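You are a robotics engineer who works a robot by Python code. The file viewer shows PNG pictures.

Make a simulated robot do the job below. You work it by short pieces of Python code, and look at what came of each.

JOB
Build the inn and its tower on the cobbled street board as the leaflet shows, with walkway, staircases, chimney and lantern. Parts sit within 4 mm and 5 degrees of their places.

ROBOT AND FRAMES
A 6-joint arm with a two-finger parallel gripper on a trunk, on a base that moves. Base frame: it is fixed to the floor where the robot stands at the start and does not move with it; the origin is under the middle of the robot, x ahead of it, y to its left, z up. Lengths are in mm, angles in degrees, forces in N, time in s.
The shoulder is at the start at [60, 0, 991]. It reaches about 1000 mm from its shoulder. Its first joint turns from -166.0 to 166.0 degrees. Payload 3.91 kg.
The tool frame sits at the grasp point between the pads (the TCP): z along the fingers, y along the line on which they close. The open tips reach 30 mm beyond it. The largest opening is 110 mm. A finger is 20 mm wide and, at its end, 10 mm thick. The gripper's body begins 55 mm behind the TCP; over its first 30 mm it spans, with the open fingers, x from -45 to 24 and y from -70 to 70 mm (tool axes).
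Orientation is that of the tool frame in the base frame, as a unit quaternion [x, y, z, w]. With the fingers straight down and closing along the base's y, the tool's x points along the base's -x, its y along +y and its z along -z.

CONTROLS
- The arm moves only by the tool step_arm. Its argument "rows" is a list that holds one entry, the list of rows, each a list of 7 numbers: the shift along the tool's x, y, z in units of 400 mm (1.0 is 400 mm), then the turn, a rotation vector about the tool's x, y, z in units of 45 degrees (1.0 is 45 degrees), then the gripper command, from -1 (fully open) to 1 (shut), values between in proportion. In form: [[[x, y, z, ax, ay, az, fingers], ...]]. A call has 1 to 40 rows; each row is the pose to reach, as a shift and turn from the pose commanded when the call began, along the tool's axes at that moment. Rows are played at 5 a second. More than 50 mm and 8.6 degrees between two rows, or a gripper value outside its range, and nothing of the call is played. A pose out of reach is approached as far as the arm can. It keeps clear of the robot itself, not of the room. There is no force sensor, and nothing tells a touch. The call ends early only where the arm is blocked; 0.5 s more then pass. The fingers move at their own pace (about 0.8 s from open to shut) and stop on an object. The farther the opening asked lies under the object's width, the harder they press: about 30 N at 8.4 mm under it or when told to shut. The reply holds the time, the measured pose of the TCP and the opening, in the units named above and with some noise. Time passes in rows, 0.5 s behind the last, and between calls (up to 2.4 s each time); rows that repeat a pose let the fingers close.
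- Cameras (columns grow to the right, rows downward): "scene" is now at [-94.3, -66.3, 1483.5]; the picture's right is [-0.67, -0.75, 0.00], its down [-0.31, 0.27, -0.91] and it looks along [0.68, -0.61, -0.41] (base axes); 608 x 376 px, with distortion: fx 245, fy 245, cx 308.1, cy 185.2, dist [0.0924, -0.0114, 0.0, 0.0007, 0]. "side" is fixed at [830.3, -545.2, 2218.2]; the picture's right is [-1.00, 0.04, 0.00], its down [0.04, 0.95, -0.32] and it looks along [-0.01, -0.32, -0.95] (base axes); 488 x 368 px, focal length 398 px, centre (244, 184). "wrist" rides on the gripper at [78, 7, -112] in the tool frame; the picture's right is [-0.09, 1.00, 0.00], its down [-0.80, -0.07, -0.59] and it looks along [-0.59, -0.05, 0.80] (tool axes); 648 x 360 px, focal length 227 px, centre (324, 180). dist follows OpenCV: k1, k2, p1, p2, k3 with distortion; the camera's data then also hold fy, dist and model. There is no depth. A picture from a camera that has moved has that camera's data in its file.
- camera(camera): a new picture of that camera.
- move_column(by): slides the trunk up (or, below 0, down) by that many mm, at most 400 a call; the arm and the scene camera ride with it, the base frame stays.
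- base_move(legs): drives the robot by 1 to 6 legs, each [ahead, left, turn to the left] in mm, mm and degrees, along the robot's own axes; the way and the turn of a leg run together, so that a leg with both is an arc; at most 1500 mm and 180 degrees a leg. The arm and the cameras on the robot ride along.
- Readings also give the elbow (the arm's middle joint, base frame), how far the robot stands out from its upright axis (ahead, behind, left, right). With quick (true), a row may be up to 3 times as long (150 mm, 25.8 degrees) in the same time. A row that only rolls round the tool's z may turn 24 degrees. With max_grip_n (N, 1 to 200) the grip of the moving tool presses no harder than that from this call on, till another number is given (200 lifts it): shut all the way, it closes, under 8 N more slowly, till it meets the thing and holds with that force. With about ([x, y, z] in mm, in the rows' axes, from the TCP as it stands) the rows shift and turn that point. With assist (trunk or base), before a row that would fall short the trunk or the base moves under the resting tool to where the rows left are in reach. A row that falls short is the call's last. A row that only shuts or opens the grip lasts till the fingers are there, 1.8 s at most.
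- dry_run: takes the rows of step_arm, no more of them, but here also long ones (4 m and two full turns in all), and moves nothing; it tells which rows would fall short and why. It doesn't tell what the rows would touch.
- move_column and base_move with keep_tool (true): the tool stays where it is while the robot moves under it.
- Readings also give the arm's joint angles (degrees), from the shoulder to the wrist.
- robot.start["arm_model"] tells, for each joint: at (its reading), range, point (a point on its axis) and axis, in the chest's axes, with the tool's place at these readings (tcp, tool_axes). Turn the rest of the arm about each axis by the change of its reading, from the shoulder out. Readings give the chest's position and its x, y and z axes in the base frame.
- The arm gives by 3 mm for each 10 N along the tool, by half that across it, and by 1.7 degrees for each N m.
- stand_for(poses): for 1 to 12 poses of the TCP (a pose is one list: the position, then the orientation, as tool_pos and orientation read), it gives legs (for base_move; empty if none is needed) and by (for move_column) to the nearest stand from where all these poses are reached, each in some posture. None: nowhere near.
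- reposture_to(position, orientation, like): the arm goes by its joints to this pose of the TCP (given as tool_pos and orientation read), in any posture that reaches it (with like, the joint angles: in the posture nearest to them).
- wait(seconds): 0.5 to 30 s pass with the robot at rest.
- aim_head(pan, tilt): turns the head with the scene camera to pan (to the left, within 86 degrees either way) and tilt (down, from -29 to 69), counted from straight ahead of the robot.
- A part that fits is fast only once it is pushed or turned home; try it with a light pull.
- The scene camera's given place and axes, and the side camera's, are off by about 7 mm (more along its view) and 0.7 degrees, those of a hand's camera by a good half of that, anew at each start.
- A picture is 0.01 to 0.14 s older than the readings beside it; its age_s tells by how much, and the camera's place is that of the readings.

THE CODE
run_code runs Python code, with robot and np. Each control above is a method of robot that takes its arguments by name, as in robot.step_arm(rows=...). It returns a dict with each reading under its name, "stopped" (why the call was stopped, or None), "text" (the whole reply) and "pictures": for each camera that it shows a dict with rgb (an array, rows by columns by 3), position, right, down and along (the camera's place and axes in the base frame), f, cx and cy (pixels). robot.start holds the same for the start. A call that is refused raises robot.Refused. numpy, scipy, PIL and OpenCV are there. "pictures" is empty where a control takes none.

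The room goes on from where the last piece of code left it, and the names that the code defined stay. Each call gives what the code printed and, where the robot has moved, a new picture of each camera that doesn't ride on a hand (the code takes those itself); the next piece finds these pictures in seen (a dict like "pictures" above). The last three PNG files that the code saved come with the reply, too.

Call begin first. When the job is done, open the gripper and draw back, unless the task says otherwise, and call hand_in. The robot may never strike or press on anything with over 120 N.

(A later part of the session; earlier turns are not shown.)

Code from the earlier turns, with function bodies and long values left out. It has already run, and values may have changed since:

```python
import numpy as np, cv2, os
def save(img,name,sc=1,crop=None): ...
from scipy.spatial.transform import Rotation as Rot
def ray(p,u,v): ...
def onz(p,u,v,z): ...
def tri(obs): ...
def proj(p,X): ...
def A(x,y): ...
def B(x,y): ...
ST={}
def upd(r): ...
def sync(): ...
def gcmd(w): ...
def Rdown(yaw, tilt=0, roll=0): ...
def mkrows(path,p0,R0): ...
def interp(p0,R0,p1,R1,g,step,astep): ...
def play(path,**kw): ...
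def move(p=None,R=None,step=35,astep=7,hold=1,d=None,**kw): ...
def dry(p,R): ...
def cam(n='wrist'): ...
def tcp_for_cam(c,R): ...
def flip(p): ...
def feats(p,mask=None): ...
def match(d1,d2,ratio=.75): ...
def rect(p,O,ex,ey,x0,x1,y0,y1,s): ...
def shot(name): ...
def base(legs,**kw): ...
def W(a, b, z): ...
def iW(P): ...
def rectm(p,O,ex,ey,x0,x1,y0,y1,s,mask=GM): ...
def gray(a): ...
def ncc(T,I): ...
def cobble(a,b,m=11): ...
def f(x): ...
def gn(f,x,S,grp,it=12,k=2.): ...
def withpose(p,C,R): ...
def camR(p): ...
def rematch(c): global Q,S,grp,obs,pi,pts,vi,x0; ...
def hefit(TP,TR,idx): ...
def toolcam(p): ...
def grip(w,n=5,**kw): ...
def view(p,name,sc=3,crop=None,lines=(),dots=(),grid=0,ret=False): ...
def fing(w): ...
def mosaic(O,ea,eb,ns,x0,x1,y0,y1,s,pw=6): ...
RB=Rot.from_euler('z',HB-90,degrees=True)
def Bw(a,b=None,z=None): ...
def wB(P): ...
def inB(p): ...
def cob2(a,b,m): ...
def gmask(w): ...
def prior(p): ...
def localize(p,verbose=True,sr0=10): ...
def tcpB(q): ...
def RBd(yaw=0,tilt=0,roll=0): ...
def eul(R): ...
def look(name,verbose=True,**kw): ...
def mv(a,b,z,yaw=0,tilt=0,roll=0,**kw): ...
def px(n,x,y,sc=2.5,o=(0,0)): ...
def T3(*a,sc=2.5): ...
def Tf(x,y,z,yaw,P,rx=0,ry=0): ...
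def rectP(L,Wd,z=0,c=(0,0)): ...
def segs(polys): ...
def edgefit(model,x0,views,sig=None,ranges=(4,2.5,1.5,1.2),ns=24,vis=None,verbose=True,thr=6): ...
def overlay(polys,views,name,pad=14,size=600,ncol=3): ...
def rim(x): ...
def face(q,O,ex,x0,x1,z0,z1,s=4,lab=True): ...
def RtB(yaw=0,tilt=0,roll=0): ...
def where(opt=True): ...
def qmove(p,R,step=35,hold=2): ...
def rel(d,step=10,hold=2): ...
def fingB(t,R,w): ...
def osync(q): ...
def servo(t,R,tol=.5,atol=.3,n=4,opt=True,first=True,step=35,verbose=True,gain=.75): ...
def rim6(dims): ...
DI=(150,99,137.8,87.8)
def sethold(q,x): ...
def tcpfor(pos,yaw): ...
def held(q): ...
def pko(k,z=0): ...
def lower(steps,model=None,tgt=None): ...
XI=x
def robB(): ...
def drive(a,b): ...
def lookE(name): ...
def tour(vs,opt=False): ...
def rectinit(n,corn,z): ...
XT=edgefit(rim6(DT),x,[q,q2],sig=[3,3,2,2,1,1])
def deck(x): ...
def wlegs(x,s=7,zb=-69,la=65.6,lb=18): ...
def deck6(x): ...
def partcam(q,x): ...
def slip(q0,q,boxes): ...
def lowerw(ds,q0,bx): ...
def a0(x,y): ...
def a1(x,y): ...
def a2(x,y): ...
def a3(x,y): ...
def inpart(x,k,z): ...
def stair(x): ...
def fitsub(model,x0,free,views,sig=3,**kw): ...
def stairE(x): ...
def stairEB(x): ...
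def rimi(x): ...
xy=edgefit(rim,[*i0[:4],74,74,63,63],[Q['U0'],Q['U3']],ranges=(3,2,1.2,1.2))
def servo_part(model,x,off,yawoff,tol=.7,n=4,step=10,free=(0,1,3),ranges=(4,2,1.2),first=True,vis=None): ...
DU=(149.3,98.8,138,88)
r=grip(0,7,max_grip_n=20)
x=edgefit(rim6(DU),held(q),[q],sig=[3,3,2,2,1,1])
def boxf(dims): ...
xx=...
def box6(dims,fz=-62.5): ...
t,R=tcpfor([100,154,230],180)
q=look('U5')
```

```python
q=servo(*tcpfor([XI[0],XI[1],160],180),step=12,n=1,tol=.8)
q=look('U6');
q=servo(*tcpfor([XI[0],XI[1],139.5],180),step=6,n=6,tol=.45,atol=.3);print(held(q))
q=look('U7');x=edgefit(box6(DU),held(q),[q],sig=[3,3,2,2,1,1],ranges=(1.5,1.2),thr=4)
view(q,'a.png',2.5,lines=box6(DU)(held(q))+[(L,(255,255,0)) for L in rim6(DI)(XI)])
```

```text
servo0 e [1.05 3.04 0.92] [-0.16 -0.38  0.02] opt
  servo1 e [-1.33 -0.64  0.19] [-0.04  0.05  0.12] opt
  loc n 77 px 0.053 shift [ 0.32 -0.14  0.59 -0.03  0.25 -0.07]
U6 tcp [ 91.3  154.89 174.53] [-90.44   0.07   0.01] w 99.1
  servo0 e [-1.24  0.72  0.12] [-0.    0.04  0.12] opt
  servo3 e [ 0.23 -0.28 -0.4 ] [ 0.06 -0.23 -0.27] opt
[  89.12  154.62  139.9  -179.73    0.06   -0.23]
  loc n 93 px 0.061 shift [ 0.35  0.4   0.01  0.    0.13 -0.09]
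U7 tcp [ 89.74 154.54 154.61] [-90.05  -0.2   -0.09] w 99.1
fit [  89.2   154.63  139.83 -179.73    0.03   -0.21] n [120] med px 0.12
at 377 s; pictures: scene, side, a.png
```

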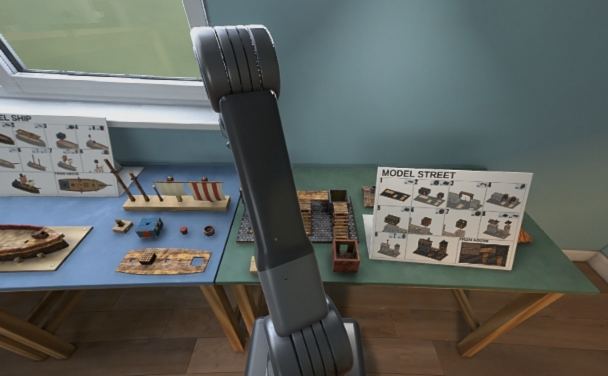

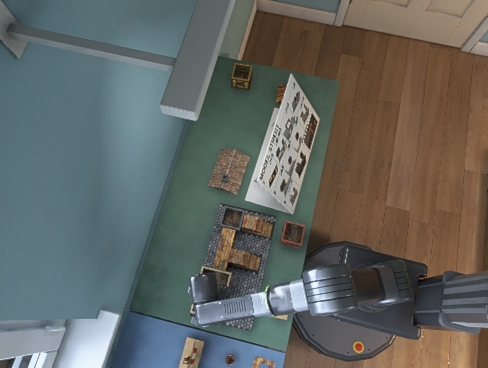

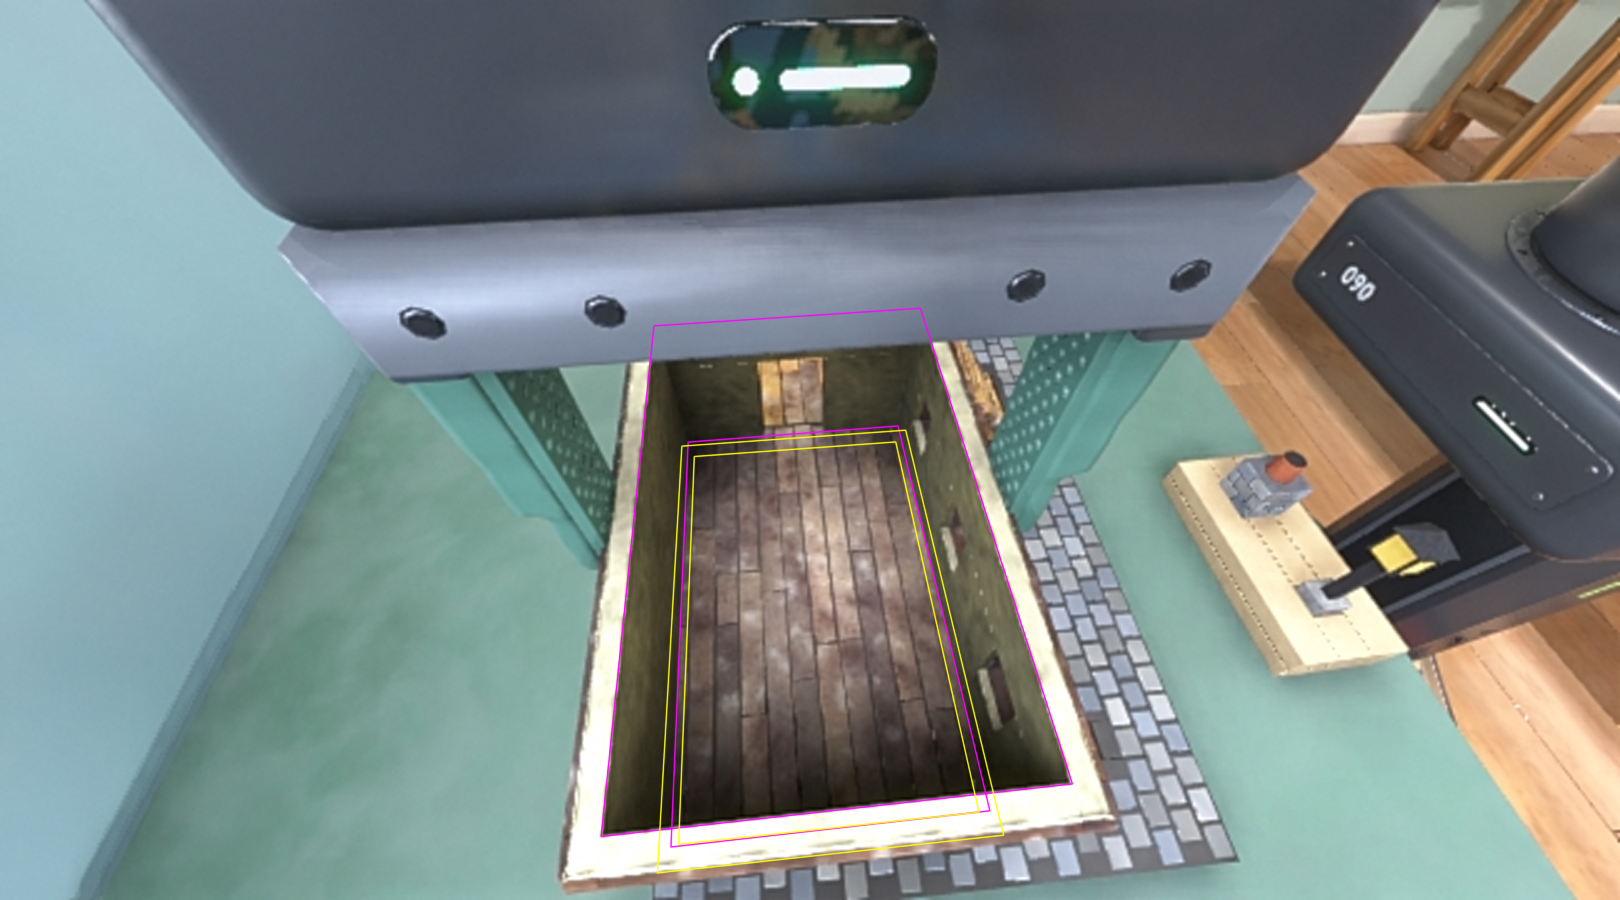

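```python
q0=q;bx=[(322,220,20),(330,280,20)]
q=lowerw([4,2,1.5,1.2,1],q0,bx)
```

```text
cmd z 150.62 tcp z 150.90 held [  88.15  154.64  136.19 -179.71   -0.03   -0.2 ] slip [array([ 0., -0.]), array([ 0.01, -0.01])]
cmd z 148.62 tcp z 147.55 held [  88.31  154.21  132.83 -179.78    0.17   -0.15] slip [array([-0.  ,  0.01]), array([-0.,  0.])]
cmd z 147.12 tcp z 146.83 held [  88.69  154.49  132.12 -179.75    0.18   -0.19] slip [array([0.01, 0.01]), array([0.01, 0.01])]
cmd z 145.92 tcp z 146.83 held [  88.66  154.65  132.11 -179.69    0.2    -0.16] slip [array([0.01, 0.  ]), array([0.01, 0.01])]
cmd z 144.92 tcp z 146.86 held [  88.81  154.4   132.14 -179.72    0.09   -0.2 ] slip [array([0.01, 0.01]), array([0.  , 0.01])]
at 379 s; pictures: scene, side
```

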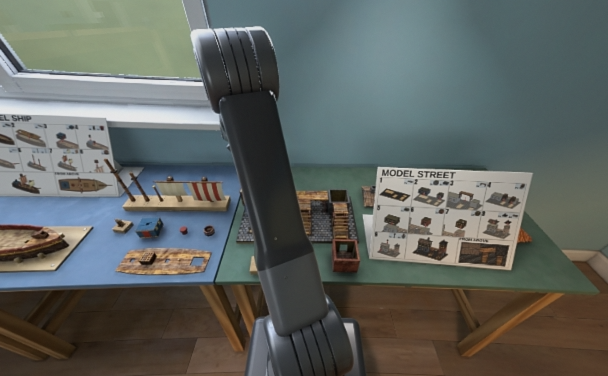

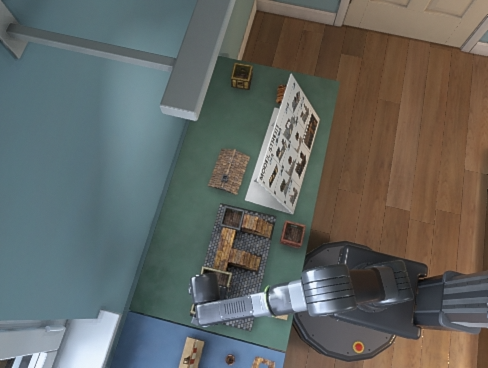

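```python
r=grip(110,6);rel([0,0,45],step=10)
q=look('Up');osync(q);x=edgefit(rim6(DU),[89,154.4,132,180,0,0],[q],sig=[3,3,2,2,1,1],ranges=(2,1.2))
qmove(Bw(110,130,215),RBd(0));q2=look('Up2');osync(q2);XU=edgefit(rim6(DU),x,[q,q2],sig=[3,3,2,2,1,1],ranges=(2,1.2))
qmove(Bw(130,50,200),RBd(0,10));q3=look('Up3');osync(q3)
view(q3,'a.png',2.5,lines=rim6(DU)(XU))
qmove(Bw(260,70,220),RBd(0))
drive(300,-540)
tour([('R0',(355,-70,170,0,0)),('R1',(300,-70,130,-70,0))],opt=True)
view(Q['R0'],'b.png',2.5,grid=20);view(Q['R1'],'c.png',2.5,grid=20)
```

```text
loc n 173 px 0.048 shift [ 1.02  0.08  0.27 -0.02  0.1   0.  ]
Up tcp [ 89.64 153.24 190.61] [-89.96  -0.08  -0.18] w 110.2
fit [ 88.48 154.53 132.33 180.34   0.02  -0.5 ] n [182] med px 0.19
  loc n 259 px 0.052 shift [ 0.39 -0.73 -0.08  0.04  0.03  0.16]
Up2 tcp [109.7  130.44 212.25] [ 0.31 -0.19 -0.  ] w 110.2
fit [ 88.47 154.47 131.87 180.38  -0.    -0.22] n [187, 143] med px 0.22
  loc n 491 px 0.043 shift [-0.18  0.1   0.47 -0.02  0.   -0.02]
Up3 tcp [127.6   49.99 198.31] [-0.28 10.31 -0.13] w 110.2
base [209.8, -631.3, -16.8] None [678.1, -793.0, 976.7]
robot in board frame [ 298.38 -541.86   -0.66] tcp [323.53 -47.06 220.48]
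  loc n 394 px 0.037 shift [ 0.08  0.65 -0.42  0.07  0.08  0.02]
R0 tcp [354.33 -71.8  170.14] [-0.05 -0.16  0.05] w 110.2
R0 [354.33 -71.8  170.14] [-2.6, 27.8, 0.0, 100.6, 0.1, 51.7, 1.7]
  loc n 196 px 0.069 shift [-0.99 -0.17  0.56 -0.14 -0.05 -0.05]
R1 tcp [300.76 -70.13 129.75] [-70.1    0.08  -0.23] w 110.2
R1 [300.76 -70.13 129.75] [-10.2, 32.2, 0.0, 102.9, -0.2, 45.0, 79.5]
at 395 s; pictures: scene, side, a.png, b.png, c.png
```

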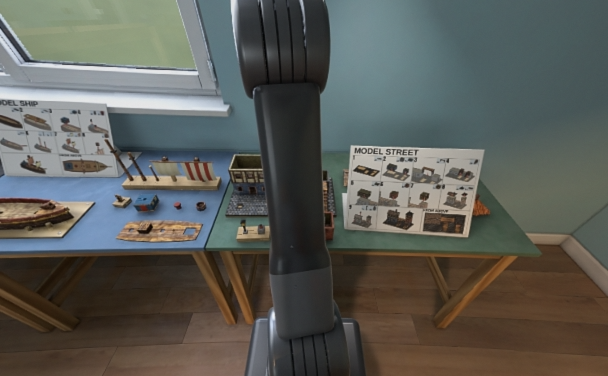

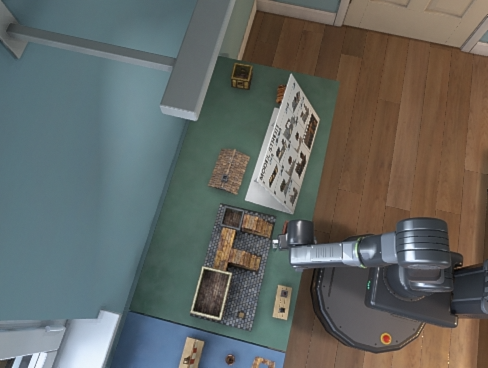

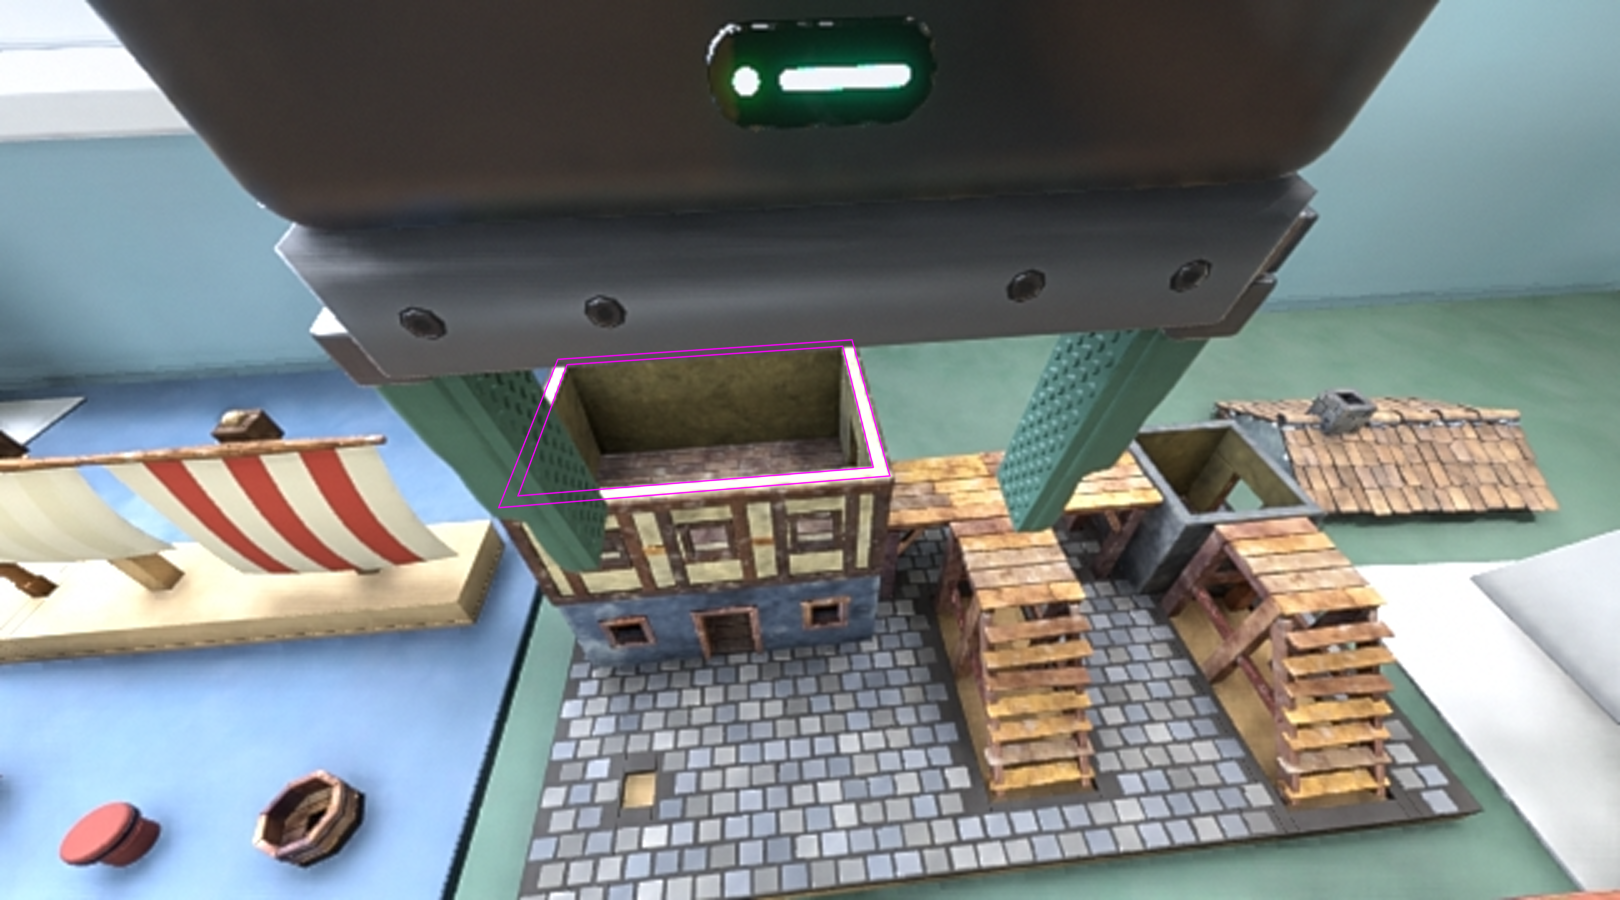

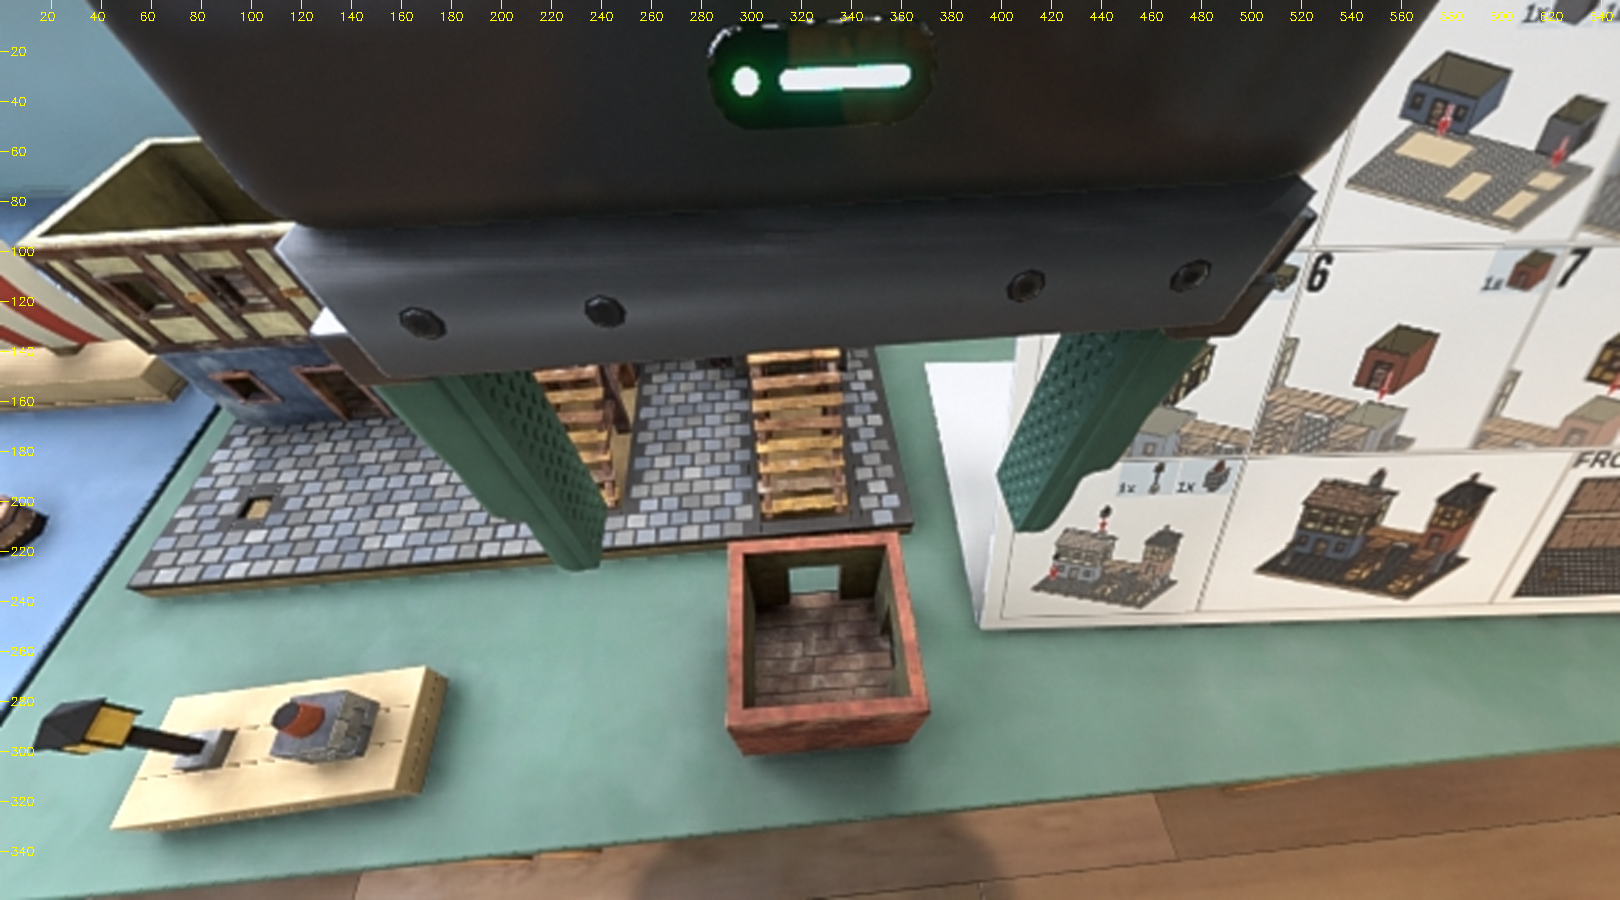

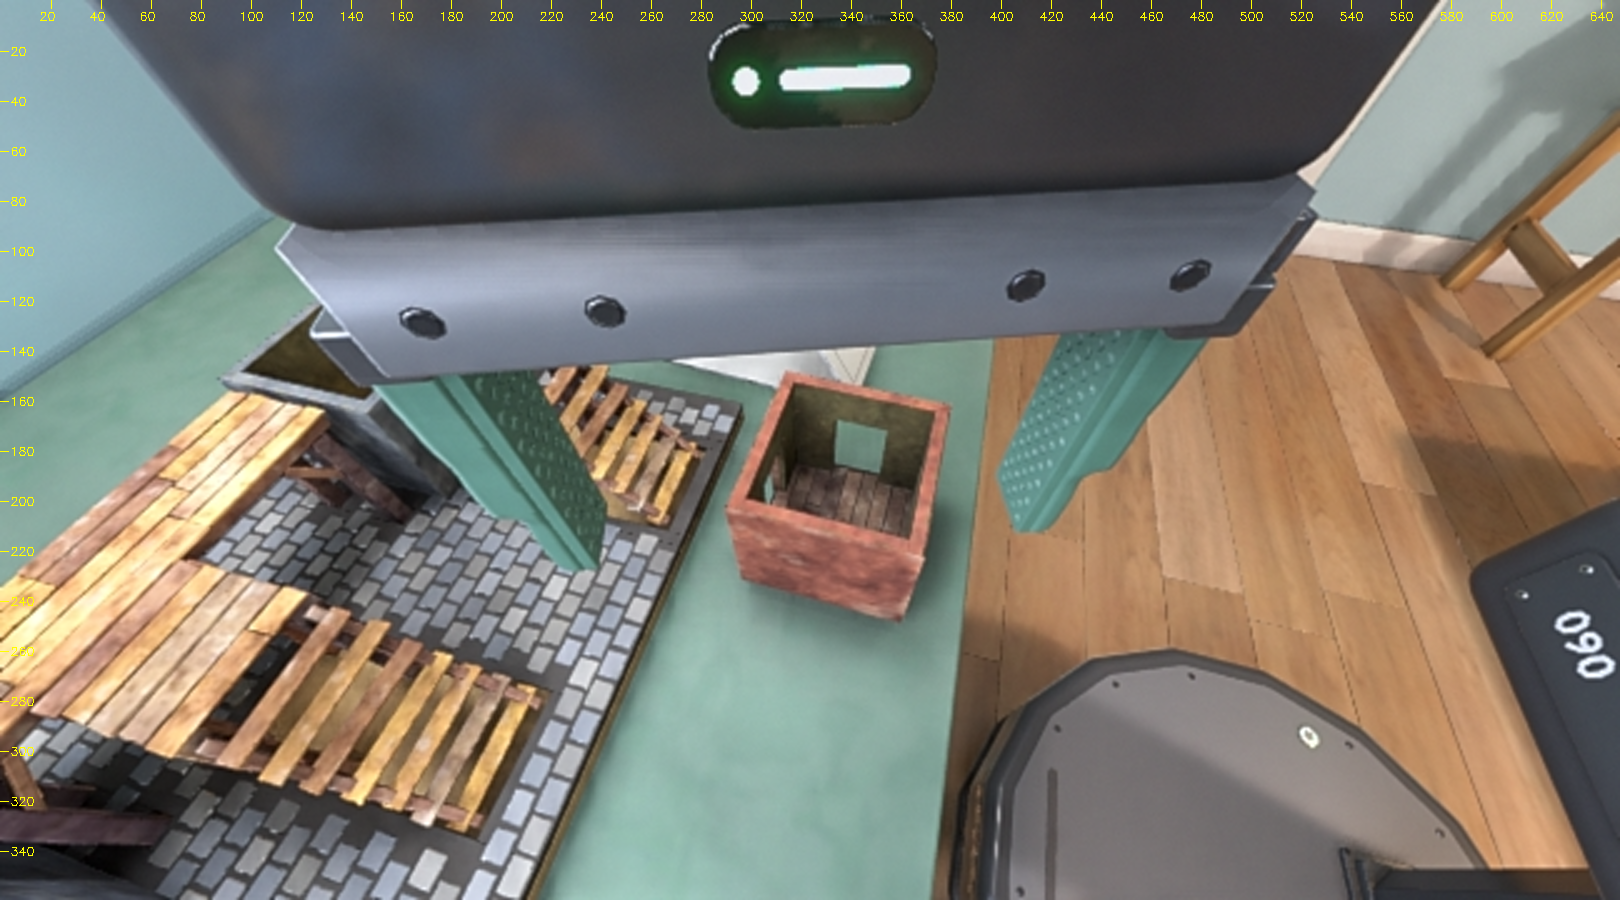

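```python
i0=rectinit('R0',[(726,711),(930,697),(897,532),(728,541)],56);print(np.array(i0))
xr=edgefit(rim,[*i0[:4],74,74,63,63],[Q['R0'],Q['R1']],ranges=(3,2,1.2,1.2))
DT=(74,74,63,63)
osync(Q['R1']);qmove(Bw(340,-78,150),RBd(0));grip(96,4);qmove(Bw(xr[0],xr[1],150),RBd(90+xr[3]))
q,x=servo_part(rim6(DT),[*xr[:2],56,xr[3],0,0],[0,0,42],90,tol=1,n=2)
view(q,'a.png',2.5,lines=rim6(DT)(x))
```

```text
[358.83 -67.61  56.    -1.69  74.94  69.  ]
fit [358.73 -70.06  55.91  -1.15  73.92  73.81  62.78  62.71] n [191, 174] med px 0.11
  sp0 [358.08 -69.12  56.    -1.43] e [ 0.15 -0.67 -1.38] [-0.07 -0.09  0.15]
at 405 s; pictures: scene, side, a.png
```

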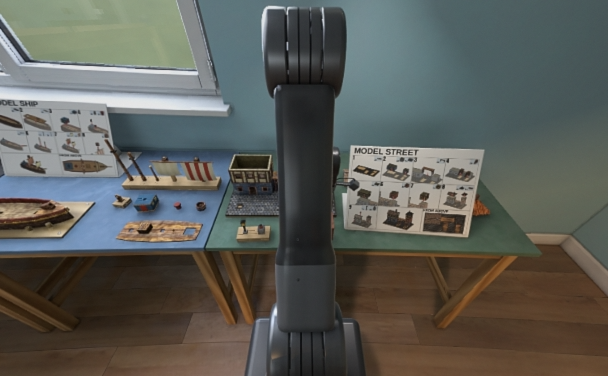

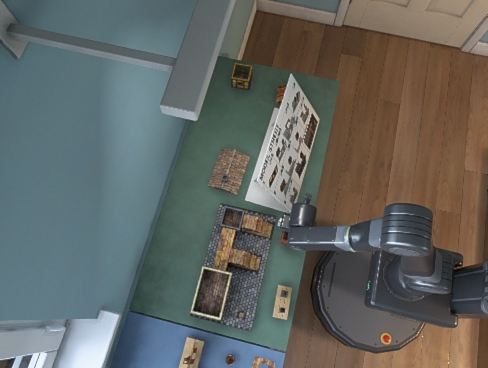

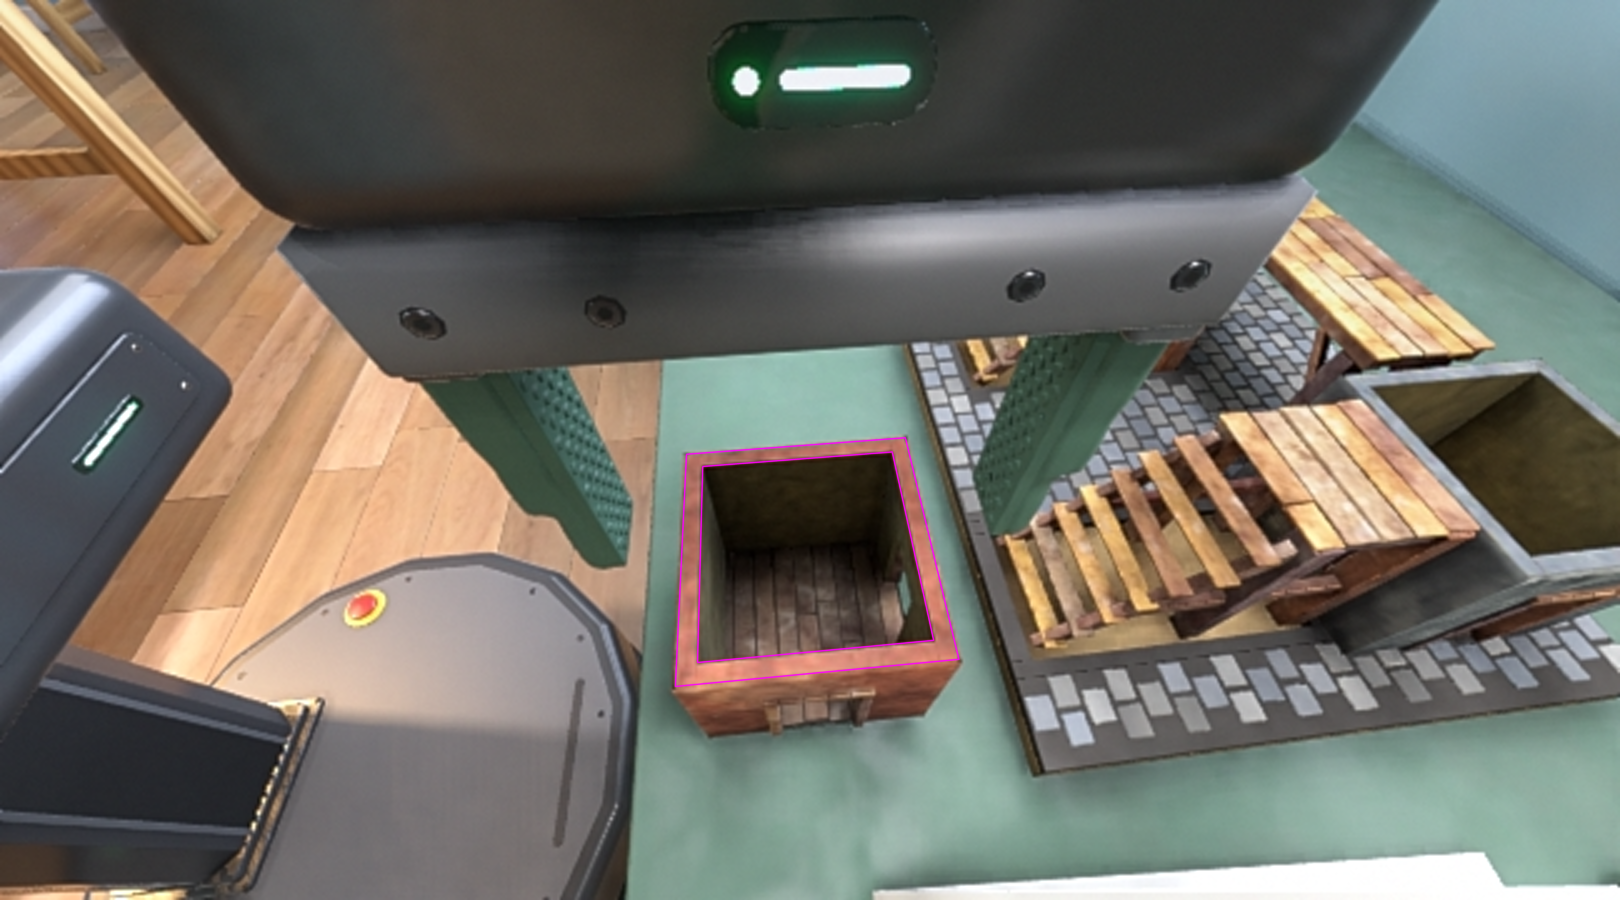

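```python
DT=(74,74,62.8,62.8)
q,x=servo_part(rim6(DT),x,[0,0,15.5],90,tol=.8,n=2,step=8)
r=grip(0,7,max_grip_n=20);print(r['gripper_width'])
sync();rel([0,0,50],step=12);q=where();x0=np.array(x);x0[:3]=q['tb']-[0,0,15.5]
def floorvis(x,q):
    # hide the floor edges that lie behind the near wall
    return np.array([1,1,1,1]+[1,1,1,1],bool)
x=edgefit(rim6(DT),x0,[q],sig=[3,3,2,2,.5,.5]);sethold(q,x)
def boxE(dims,near):
    def m(x):
        T=lambda P:Tf(*x[:4],P,x[4],x[5]);L=dims[0]/2;F=rectP(*dims[2:],-62.5);Rn=Rot.from_euler('z',near,degrees=True)
        l=dims[2]/2
        return [T(rectP(*dims[:2])),T(rectP(*dims[2:])),T(Rn.apply([[0,l,-62.5],[-l,l,-62.5],[-l,-l,-62.5],[0,-l,-62.5]])),T(Rn.apply([[L,L,-5],[L,L,-65]])),T(Rn.apply([[L,-L,-5],[L,-L,-65]]))]
    return m
x=edgefit(boxE(DT,0),x,[q],sig=[3,3,2,2,.5,.5],ranges=(2,1.2),thr=4);sethold(q,x);Q['Rh']=q
view(q,'a.png',5,(230,130,430,330),lines=boxE(DT,0)(x))
```

```text
sp0 [357.39 -71.22  56.    -1.06] e [ 0.61 -0.99  1.72] [ 0.02 -0.16 -0.11]
  sp1 [357.89 -70.96  56.    -1.08] e [-0.11 -0.45 -0.28] [ 0.02 -0.16 -0.13]
73.9
fit [358.6  -70.78 105.64  -1.14  -0.05  -0.12] n [144] med px 0.16
hold [ 0.6   0.13 15.13] [179.71   0.16   0.19]
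fit [358.97 -70.85 106.28  -1.18  -0.    -0.57] n [228] med px 0.16
hold [ 0.97  0.19 14.5 ] [179.75   0.61   0.22]
at 411 s; pictures: scene, side, a.png
```

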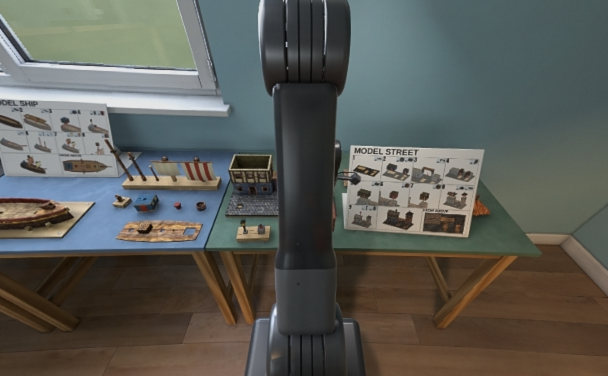

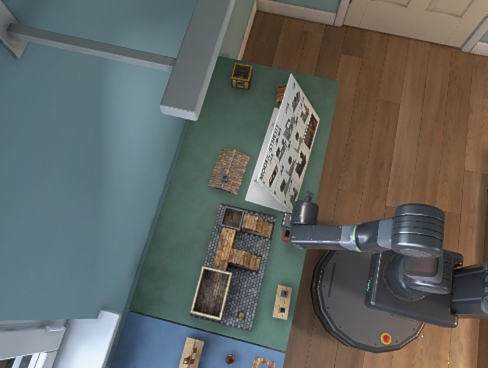

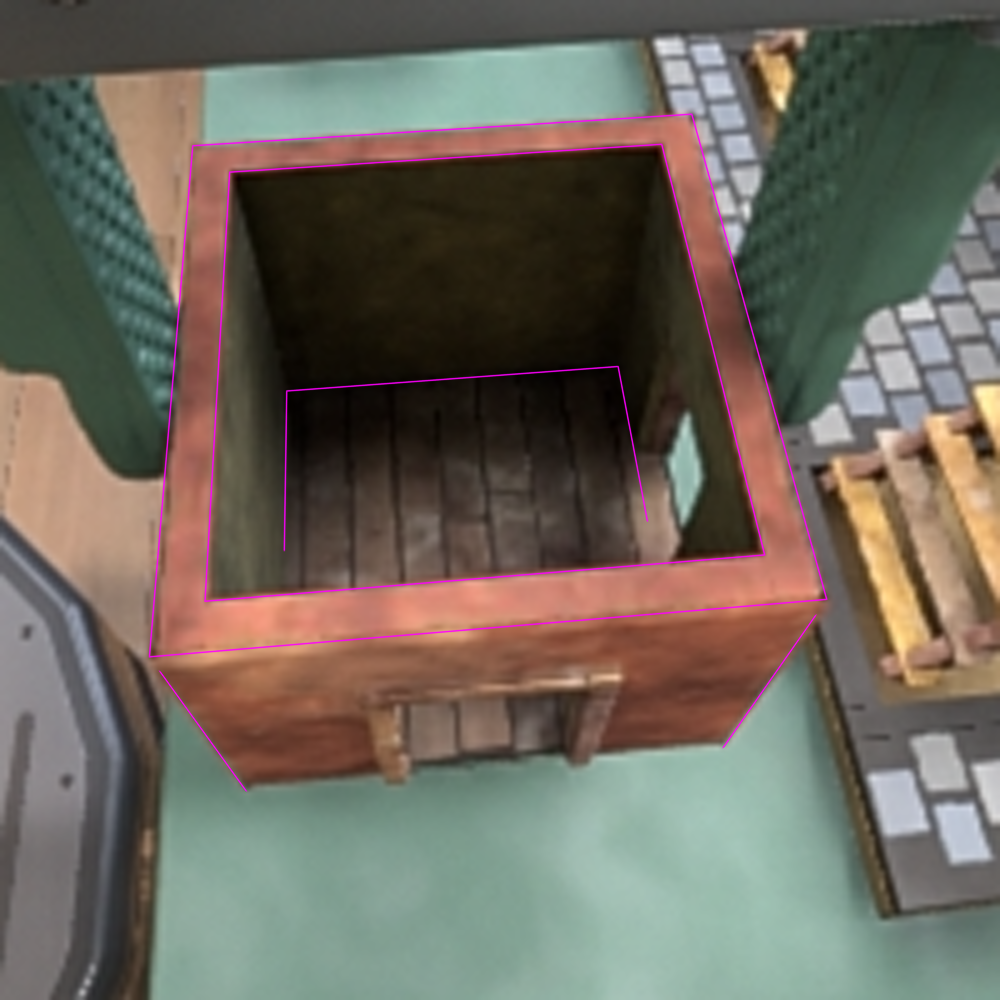

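```python
x=edgefit(rim6(DT),x0,[q],sig=[3,3,2,2,.5,.5]);sethold(q,x)
sync();qmove(Bw(320,-70,220),RBd(88),step=20);qmove(Bw(300,0,230),RBd(0),step=25)
t,R=tcpfor([340,140,200],180);print(eul(R));qmove(Bw(t),RB*R,step=25)
q=servo(*tcpfor([XT[0],XT[1],165],180),step=12,n=1,tol=.8)
q=look('R5');xl=edgefit(rim6(DT),XT,[Q['Tp'],Q['Tp2'],Q['Ap'],Q['Bp2']],sig=[1,1,1,1,.3,.3],ranges=(1.5,1.2))
q=servo(*tcpfor([xl[0],xl[1],139],180+xl[3]-90),step=6,n=6,tol=.45,atol=.3);print(held(q))
q=look('R7');x=edgefit(rim6(DT),held(q),[q],sig=[3,3,2,2,1,1],ranges=(1.5,1.2),thr=4)
view(q,'a.png',2.5,lines=rim6(DT)(held(q))+[(L,(255,255,0)) for L in rim6(DT)(xl)])
```

```text
fit [358.6  -70.78 105.64  -1.14  -0.05  -0.12] n [144] med px 0.16
hold [ 0.6   0.13 15.13] [179.71   0.16   0.19]
[-89.81   0.16  -0.29]
  servo0 e [-0.02 -1.43 -2.5 ] [ 0.03 -0.06 -0.07] opt
  servo1 e [-0.19 -0.26  0.28] [ 0.05 -0.09  0.28] opt
  loc n 154 px 0.058 shift [ 0.44  0.08 -0.26 -0.02 -0.02 -0.13]
R5 tcp [359.45 155.14 179.85] [-90.09   0.06  -0.34] w 73.9
fit [358.63 154.85  65.79  89.64   0.1    0.38] n [181, 169, 103, 79] med px 0.19
  servo0 e [-0.6   0.65 -0.01] [ 0.01 -0.15 -0.08] opt
  servo4 e [-0.09  0.18  0.17] [ 0.2  -0.15 -0.09] opt
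[358.67 154.62 138.84 179.73   0.2   -0.15]
  loc n 148 px 0.064 shift [-0.5   0.62  1.36 -0.01  0.06  0.04]
R7 tcp [359.27 154.61 153.96] [-90.08   0.01  -0.5 ] w 73.9
fit [358.81 154.58 138.85 179.63   0.26  -0.44] n [151] med px 0.2
at 426 s; pictures: scene, side, a.png
```

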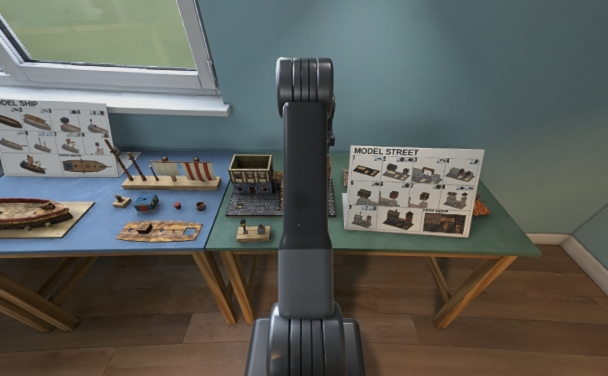

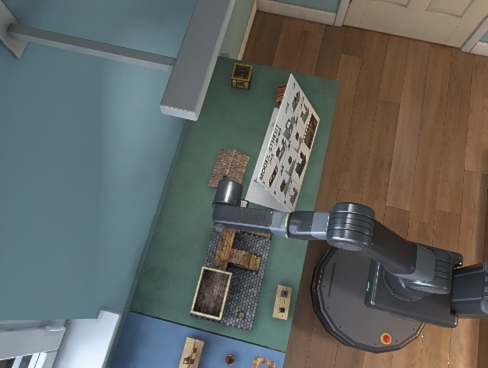

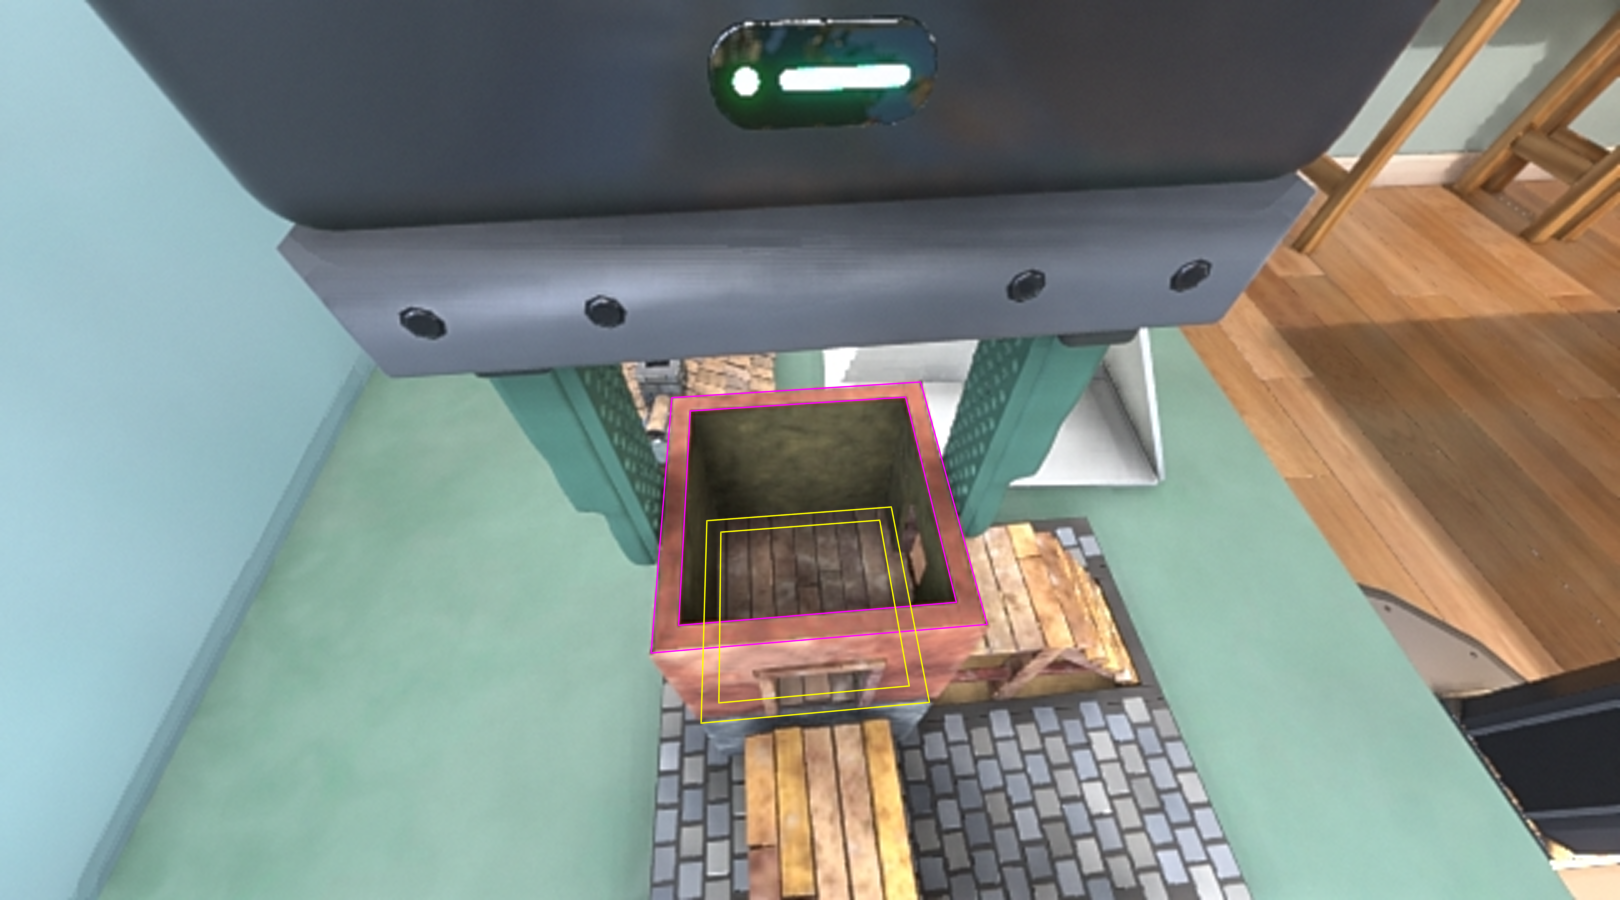

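```python
q0=q;bx=[(320,160,10),(325,255,16)]
q=lowerw([4,2,1.5,1.2,1],q0,bx)
```

```text
cmd z 149.97 tcp z 150.30 held [358.74 154.69 135.17 179.73   0.26  -0.15] slip [array([ 0.04, -0.02]), array([0.03, 0.01])]
cmd z 147.97 tcp z 147.33 held [358.4  154.84 132.2  179.69   0.41  -0.24] slip [array([ 0.05, -0.  ]), array([ 0.01, -0.  ])]
cmd z 146.47 tcp z 147.28 held [358.25 154.94 132.15 179.73   0.22  -0.14] slip [array([ 0.68, -0.  ]), array([0.03, 0.01])]
cmd z 145.27 tcp z 147.15 held [358.18 155.1  132.01 179.72   0.17  -0.1 ] slip [array([ 0.91, -0.03]), array([ 0.  , -0.01])]
cmd z 144.27 tcp z 146.93 held [358.33 155.13 131.79 179.73   0.11  -0.16] slip [array([ 0.91, -0.04]), array([ 0.02, -0.  ])]
at 429 s; pictures: scene, side
```

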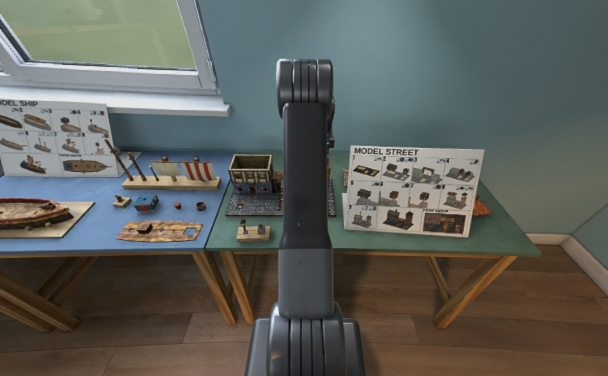

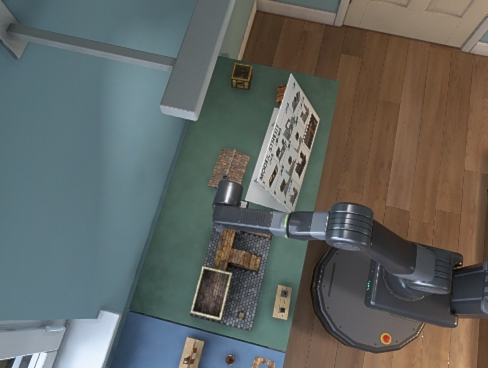

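```python
r=grip(96,6);rel([0,0,45],step=10)
q=look('Rp');osync(q);x=edgefit(rim6(DT),[358.4,155,132,179.7,0,0],[q],sig=[3,3,2,2,1,1],ranges=(2,1.2))
qmove(Bw(330,140,215),RBd(-10));q2=look('Rp2');osync(q2);XR=edgefit(rim6(DT),x,[q,q2],sig=[3,3,2,2,1,1],ranges=(2,1.2))
view(q2,'a.png',2.5,lines=rim6(DT)(XR))
qmove(Bw(310,100,330),RBd(0))
drive(870,-390)
qmove(Bw(963,265,300),RBd(0));qmove(Bw(963,265,150),RBd(xy[3]))
DY=(74,74,62.8,62.8)
q,x=servo_part(rim6(DY),[*xy[:2],56,xy[3],0,0],[0,0,42],0,tol=1,n=2)
view(q,'b.png',2.5,lines=rim6(DY)(x))
```

```text
loc n 151 px 0.058 shift [ 1.49  1.04 -0.86 -0.03  0.13 -0.07]
Rp tcp [359.15 153.34 189.04] [-90.1    0.49  -0.35] w 96.1
fit [358.58 154.72 132.02 179.84  -0.65  -0.55] n [189] med px 0.19
  loc n 103 px 0.077 shift [ 0.96 -0.08  0.62 -0.07  0.18  0.07]
Rp2 tcp [328.47 141.82 215.14] [-10.14   0.03   0.07] w 96.1
fit [358.65 154.75 131.56 179.87   0.01  -0.41] n [188, 168] med px 0.19
base [195.7, -1236.5, -16.6] None [816.1, -1419.0, 1085.4]
robot in board frame [ 883.65 -387.16   -0.46] tcp [886.49 259.51 329.18]
  sp0 [966.35 266.69  56.     2.95] e [ 2.56  3.02 -0.98] [ 0.02 -0.11  0.25]
  sp1 [965.   266.24  56.     2.86] e [-0.64 -0.36  1.02] [ 0.02 -0.11  0.16]
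at 446 s; pictures: scene, side, a.png, b.png
```

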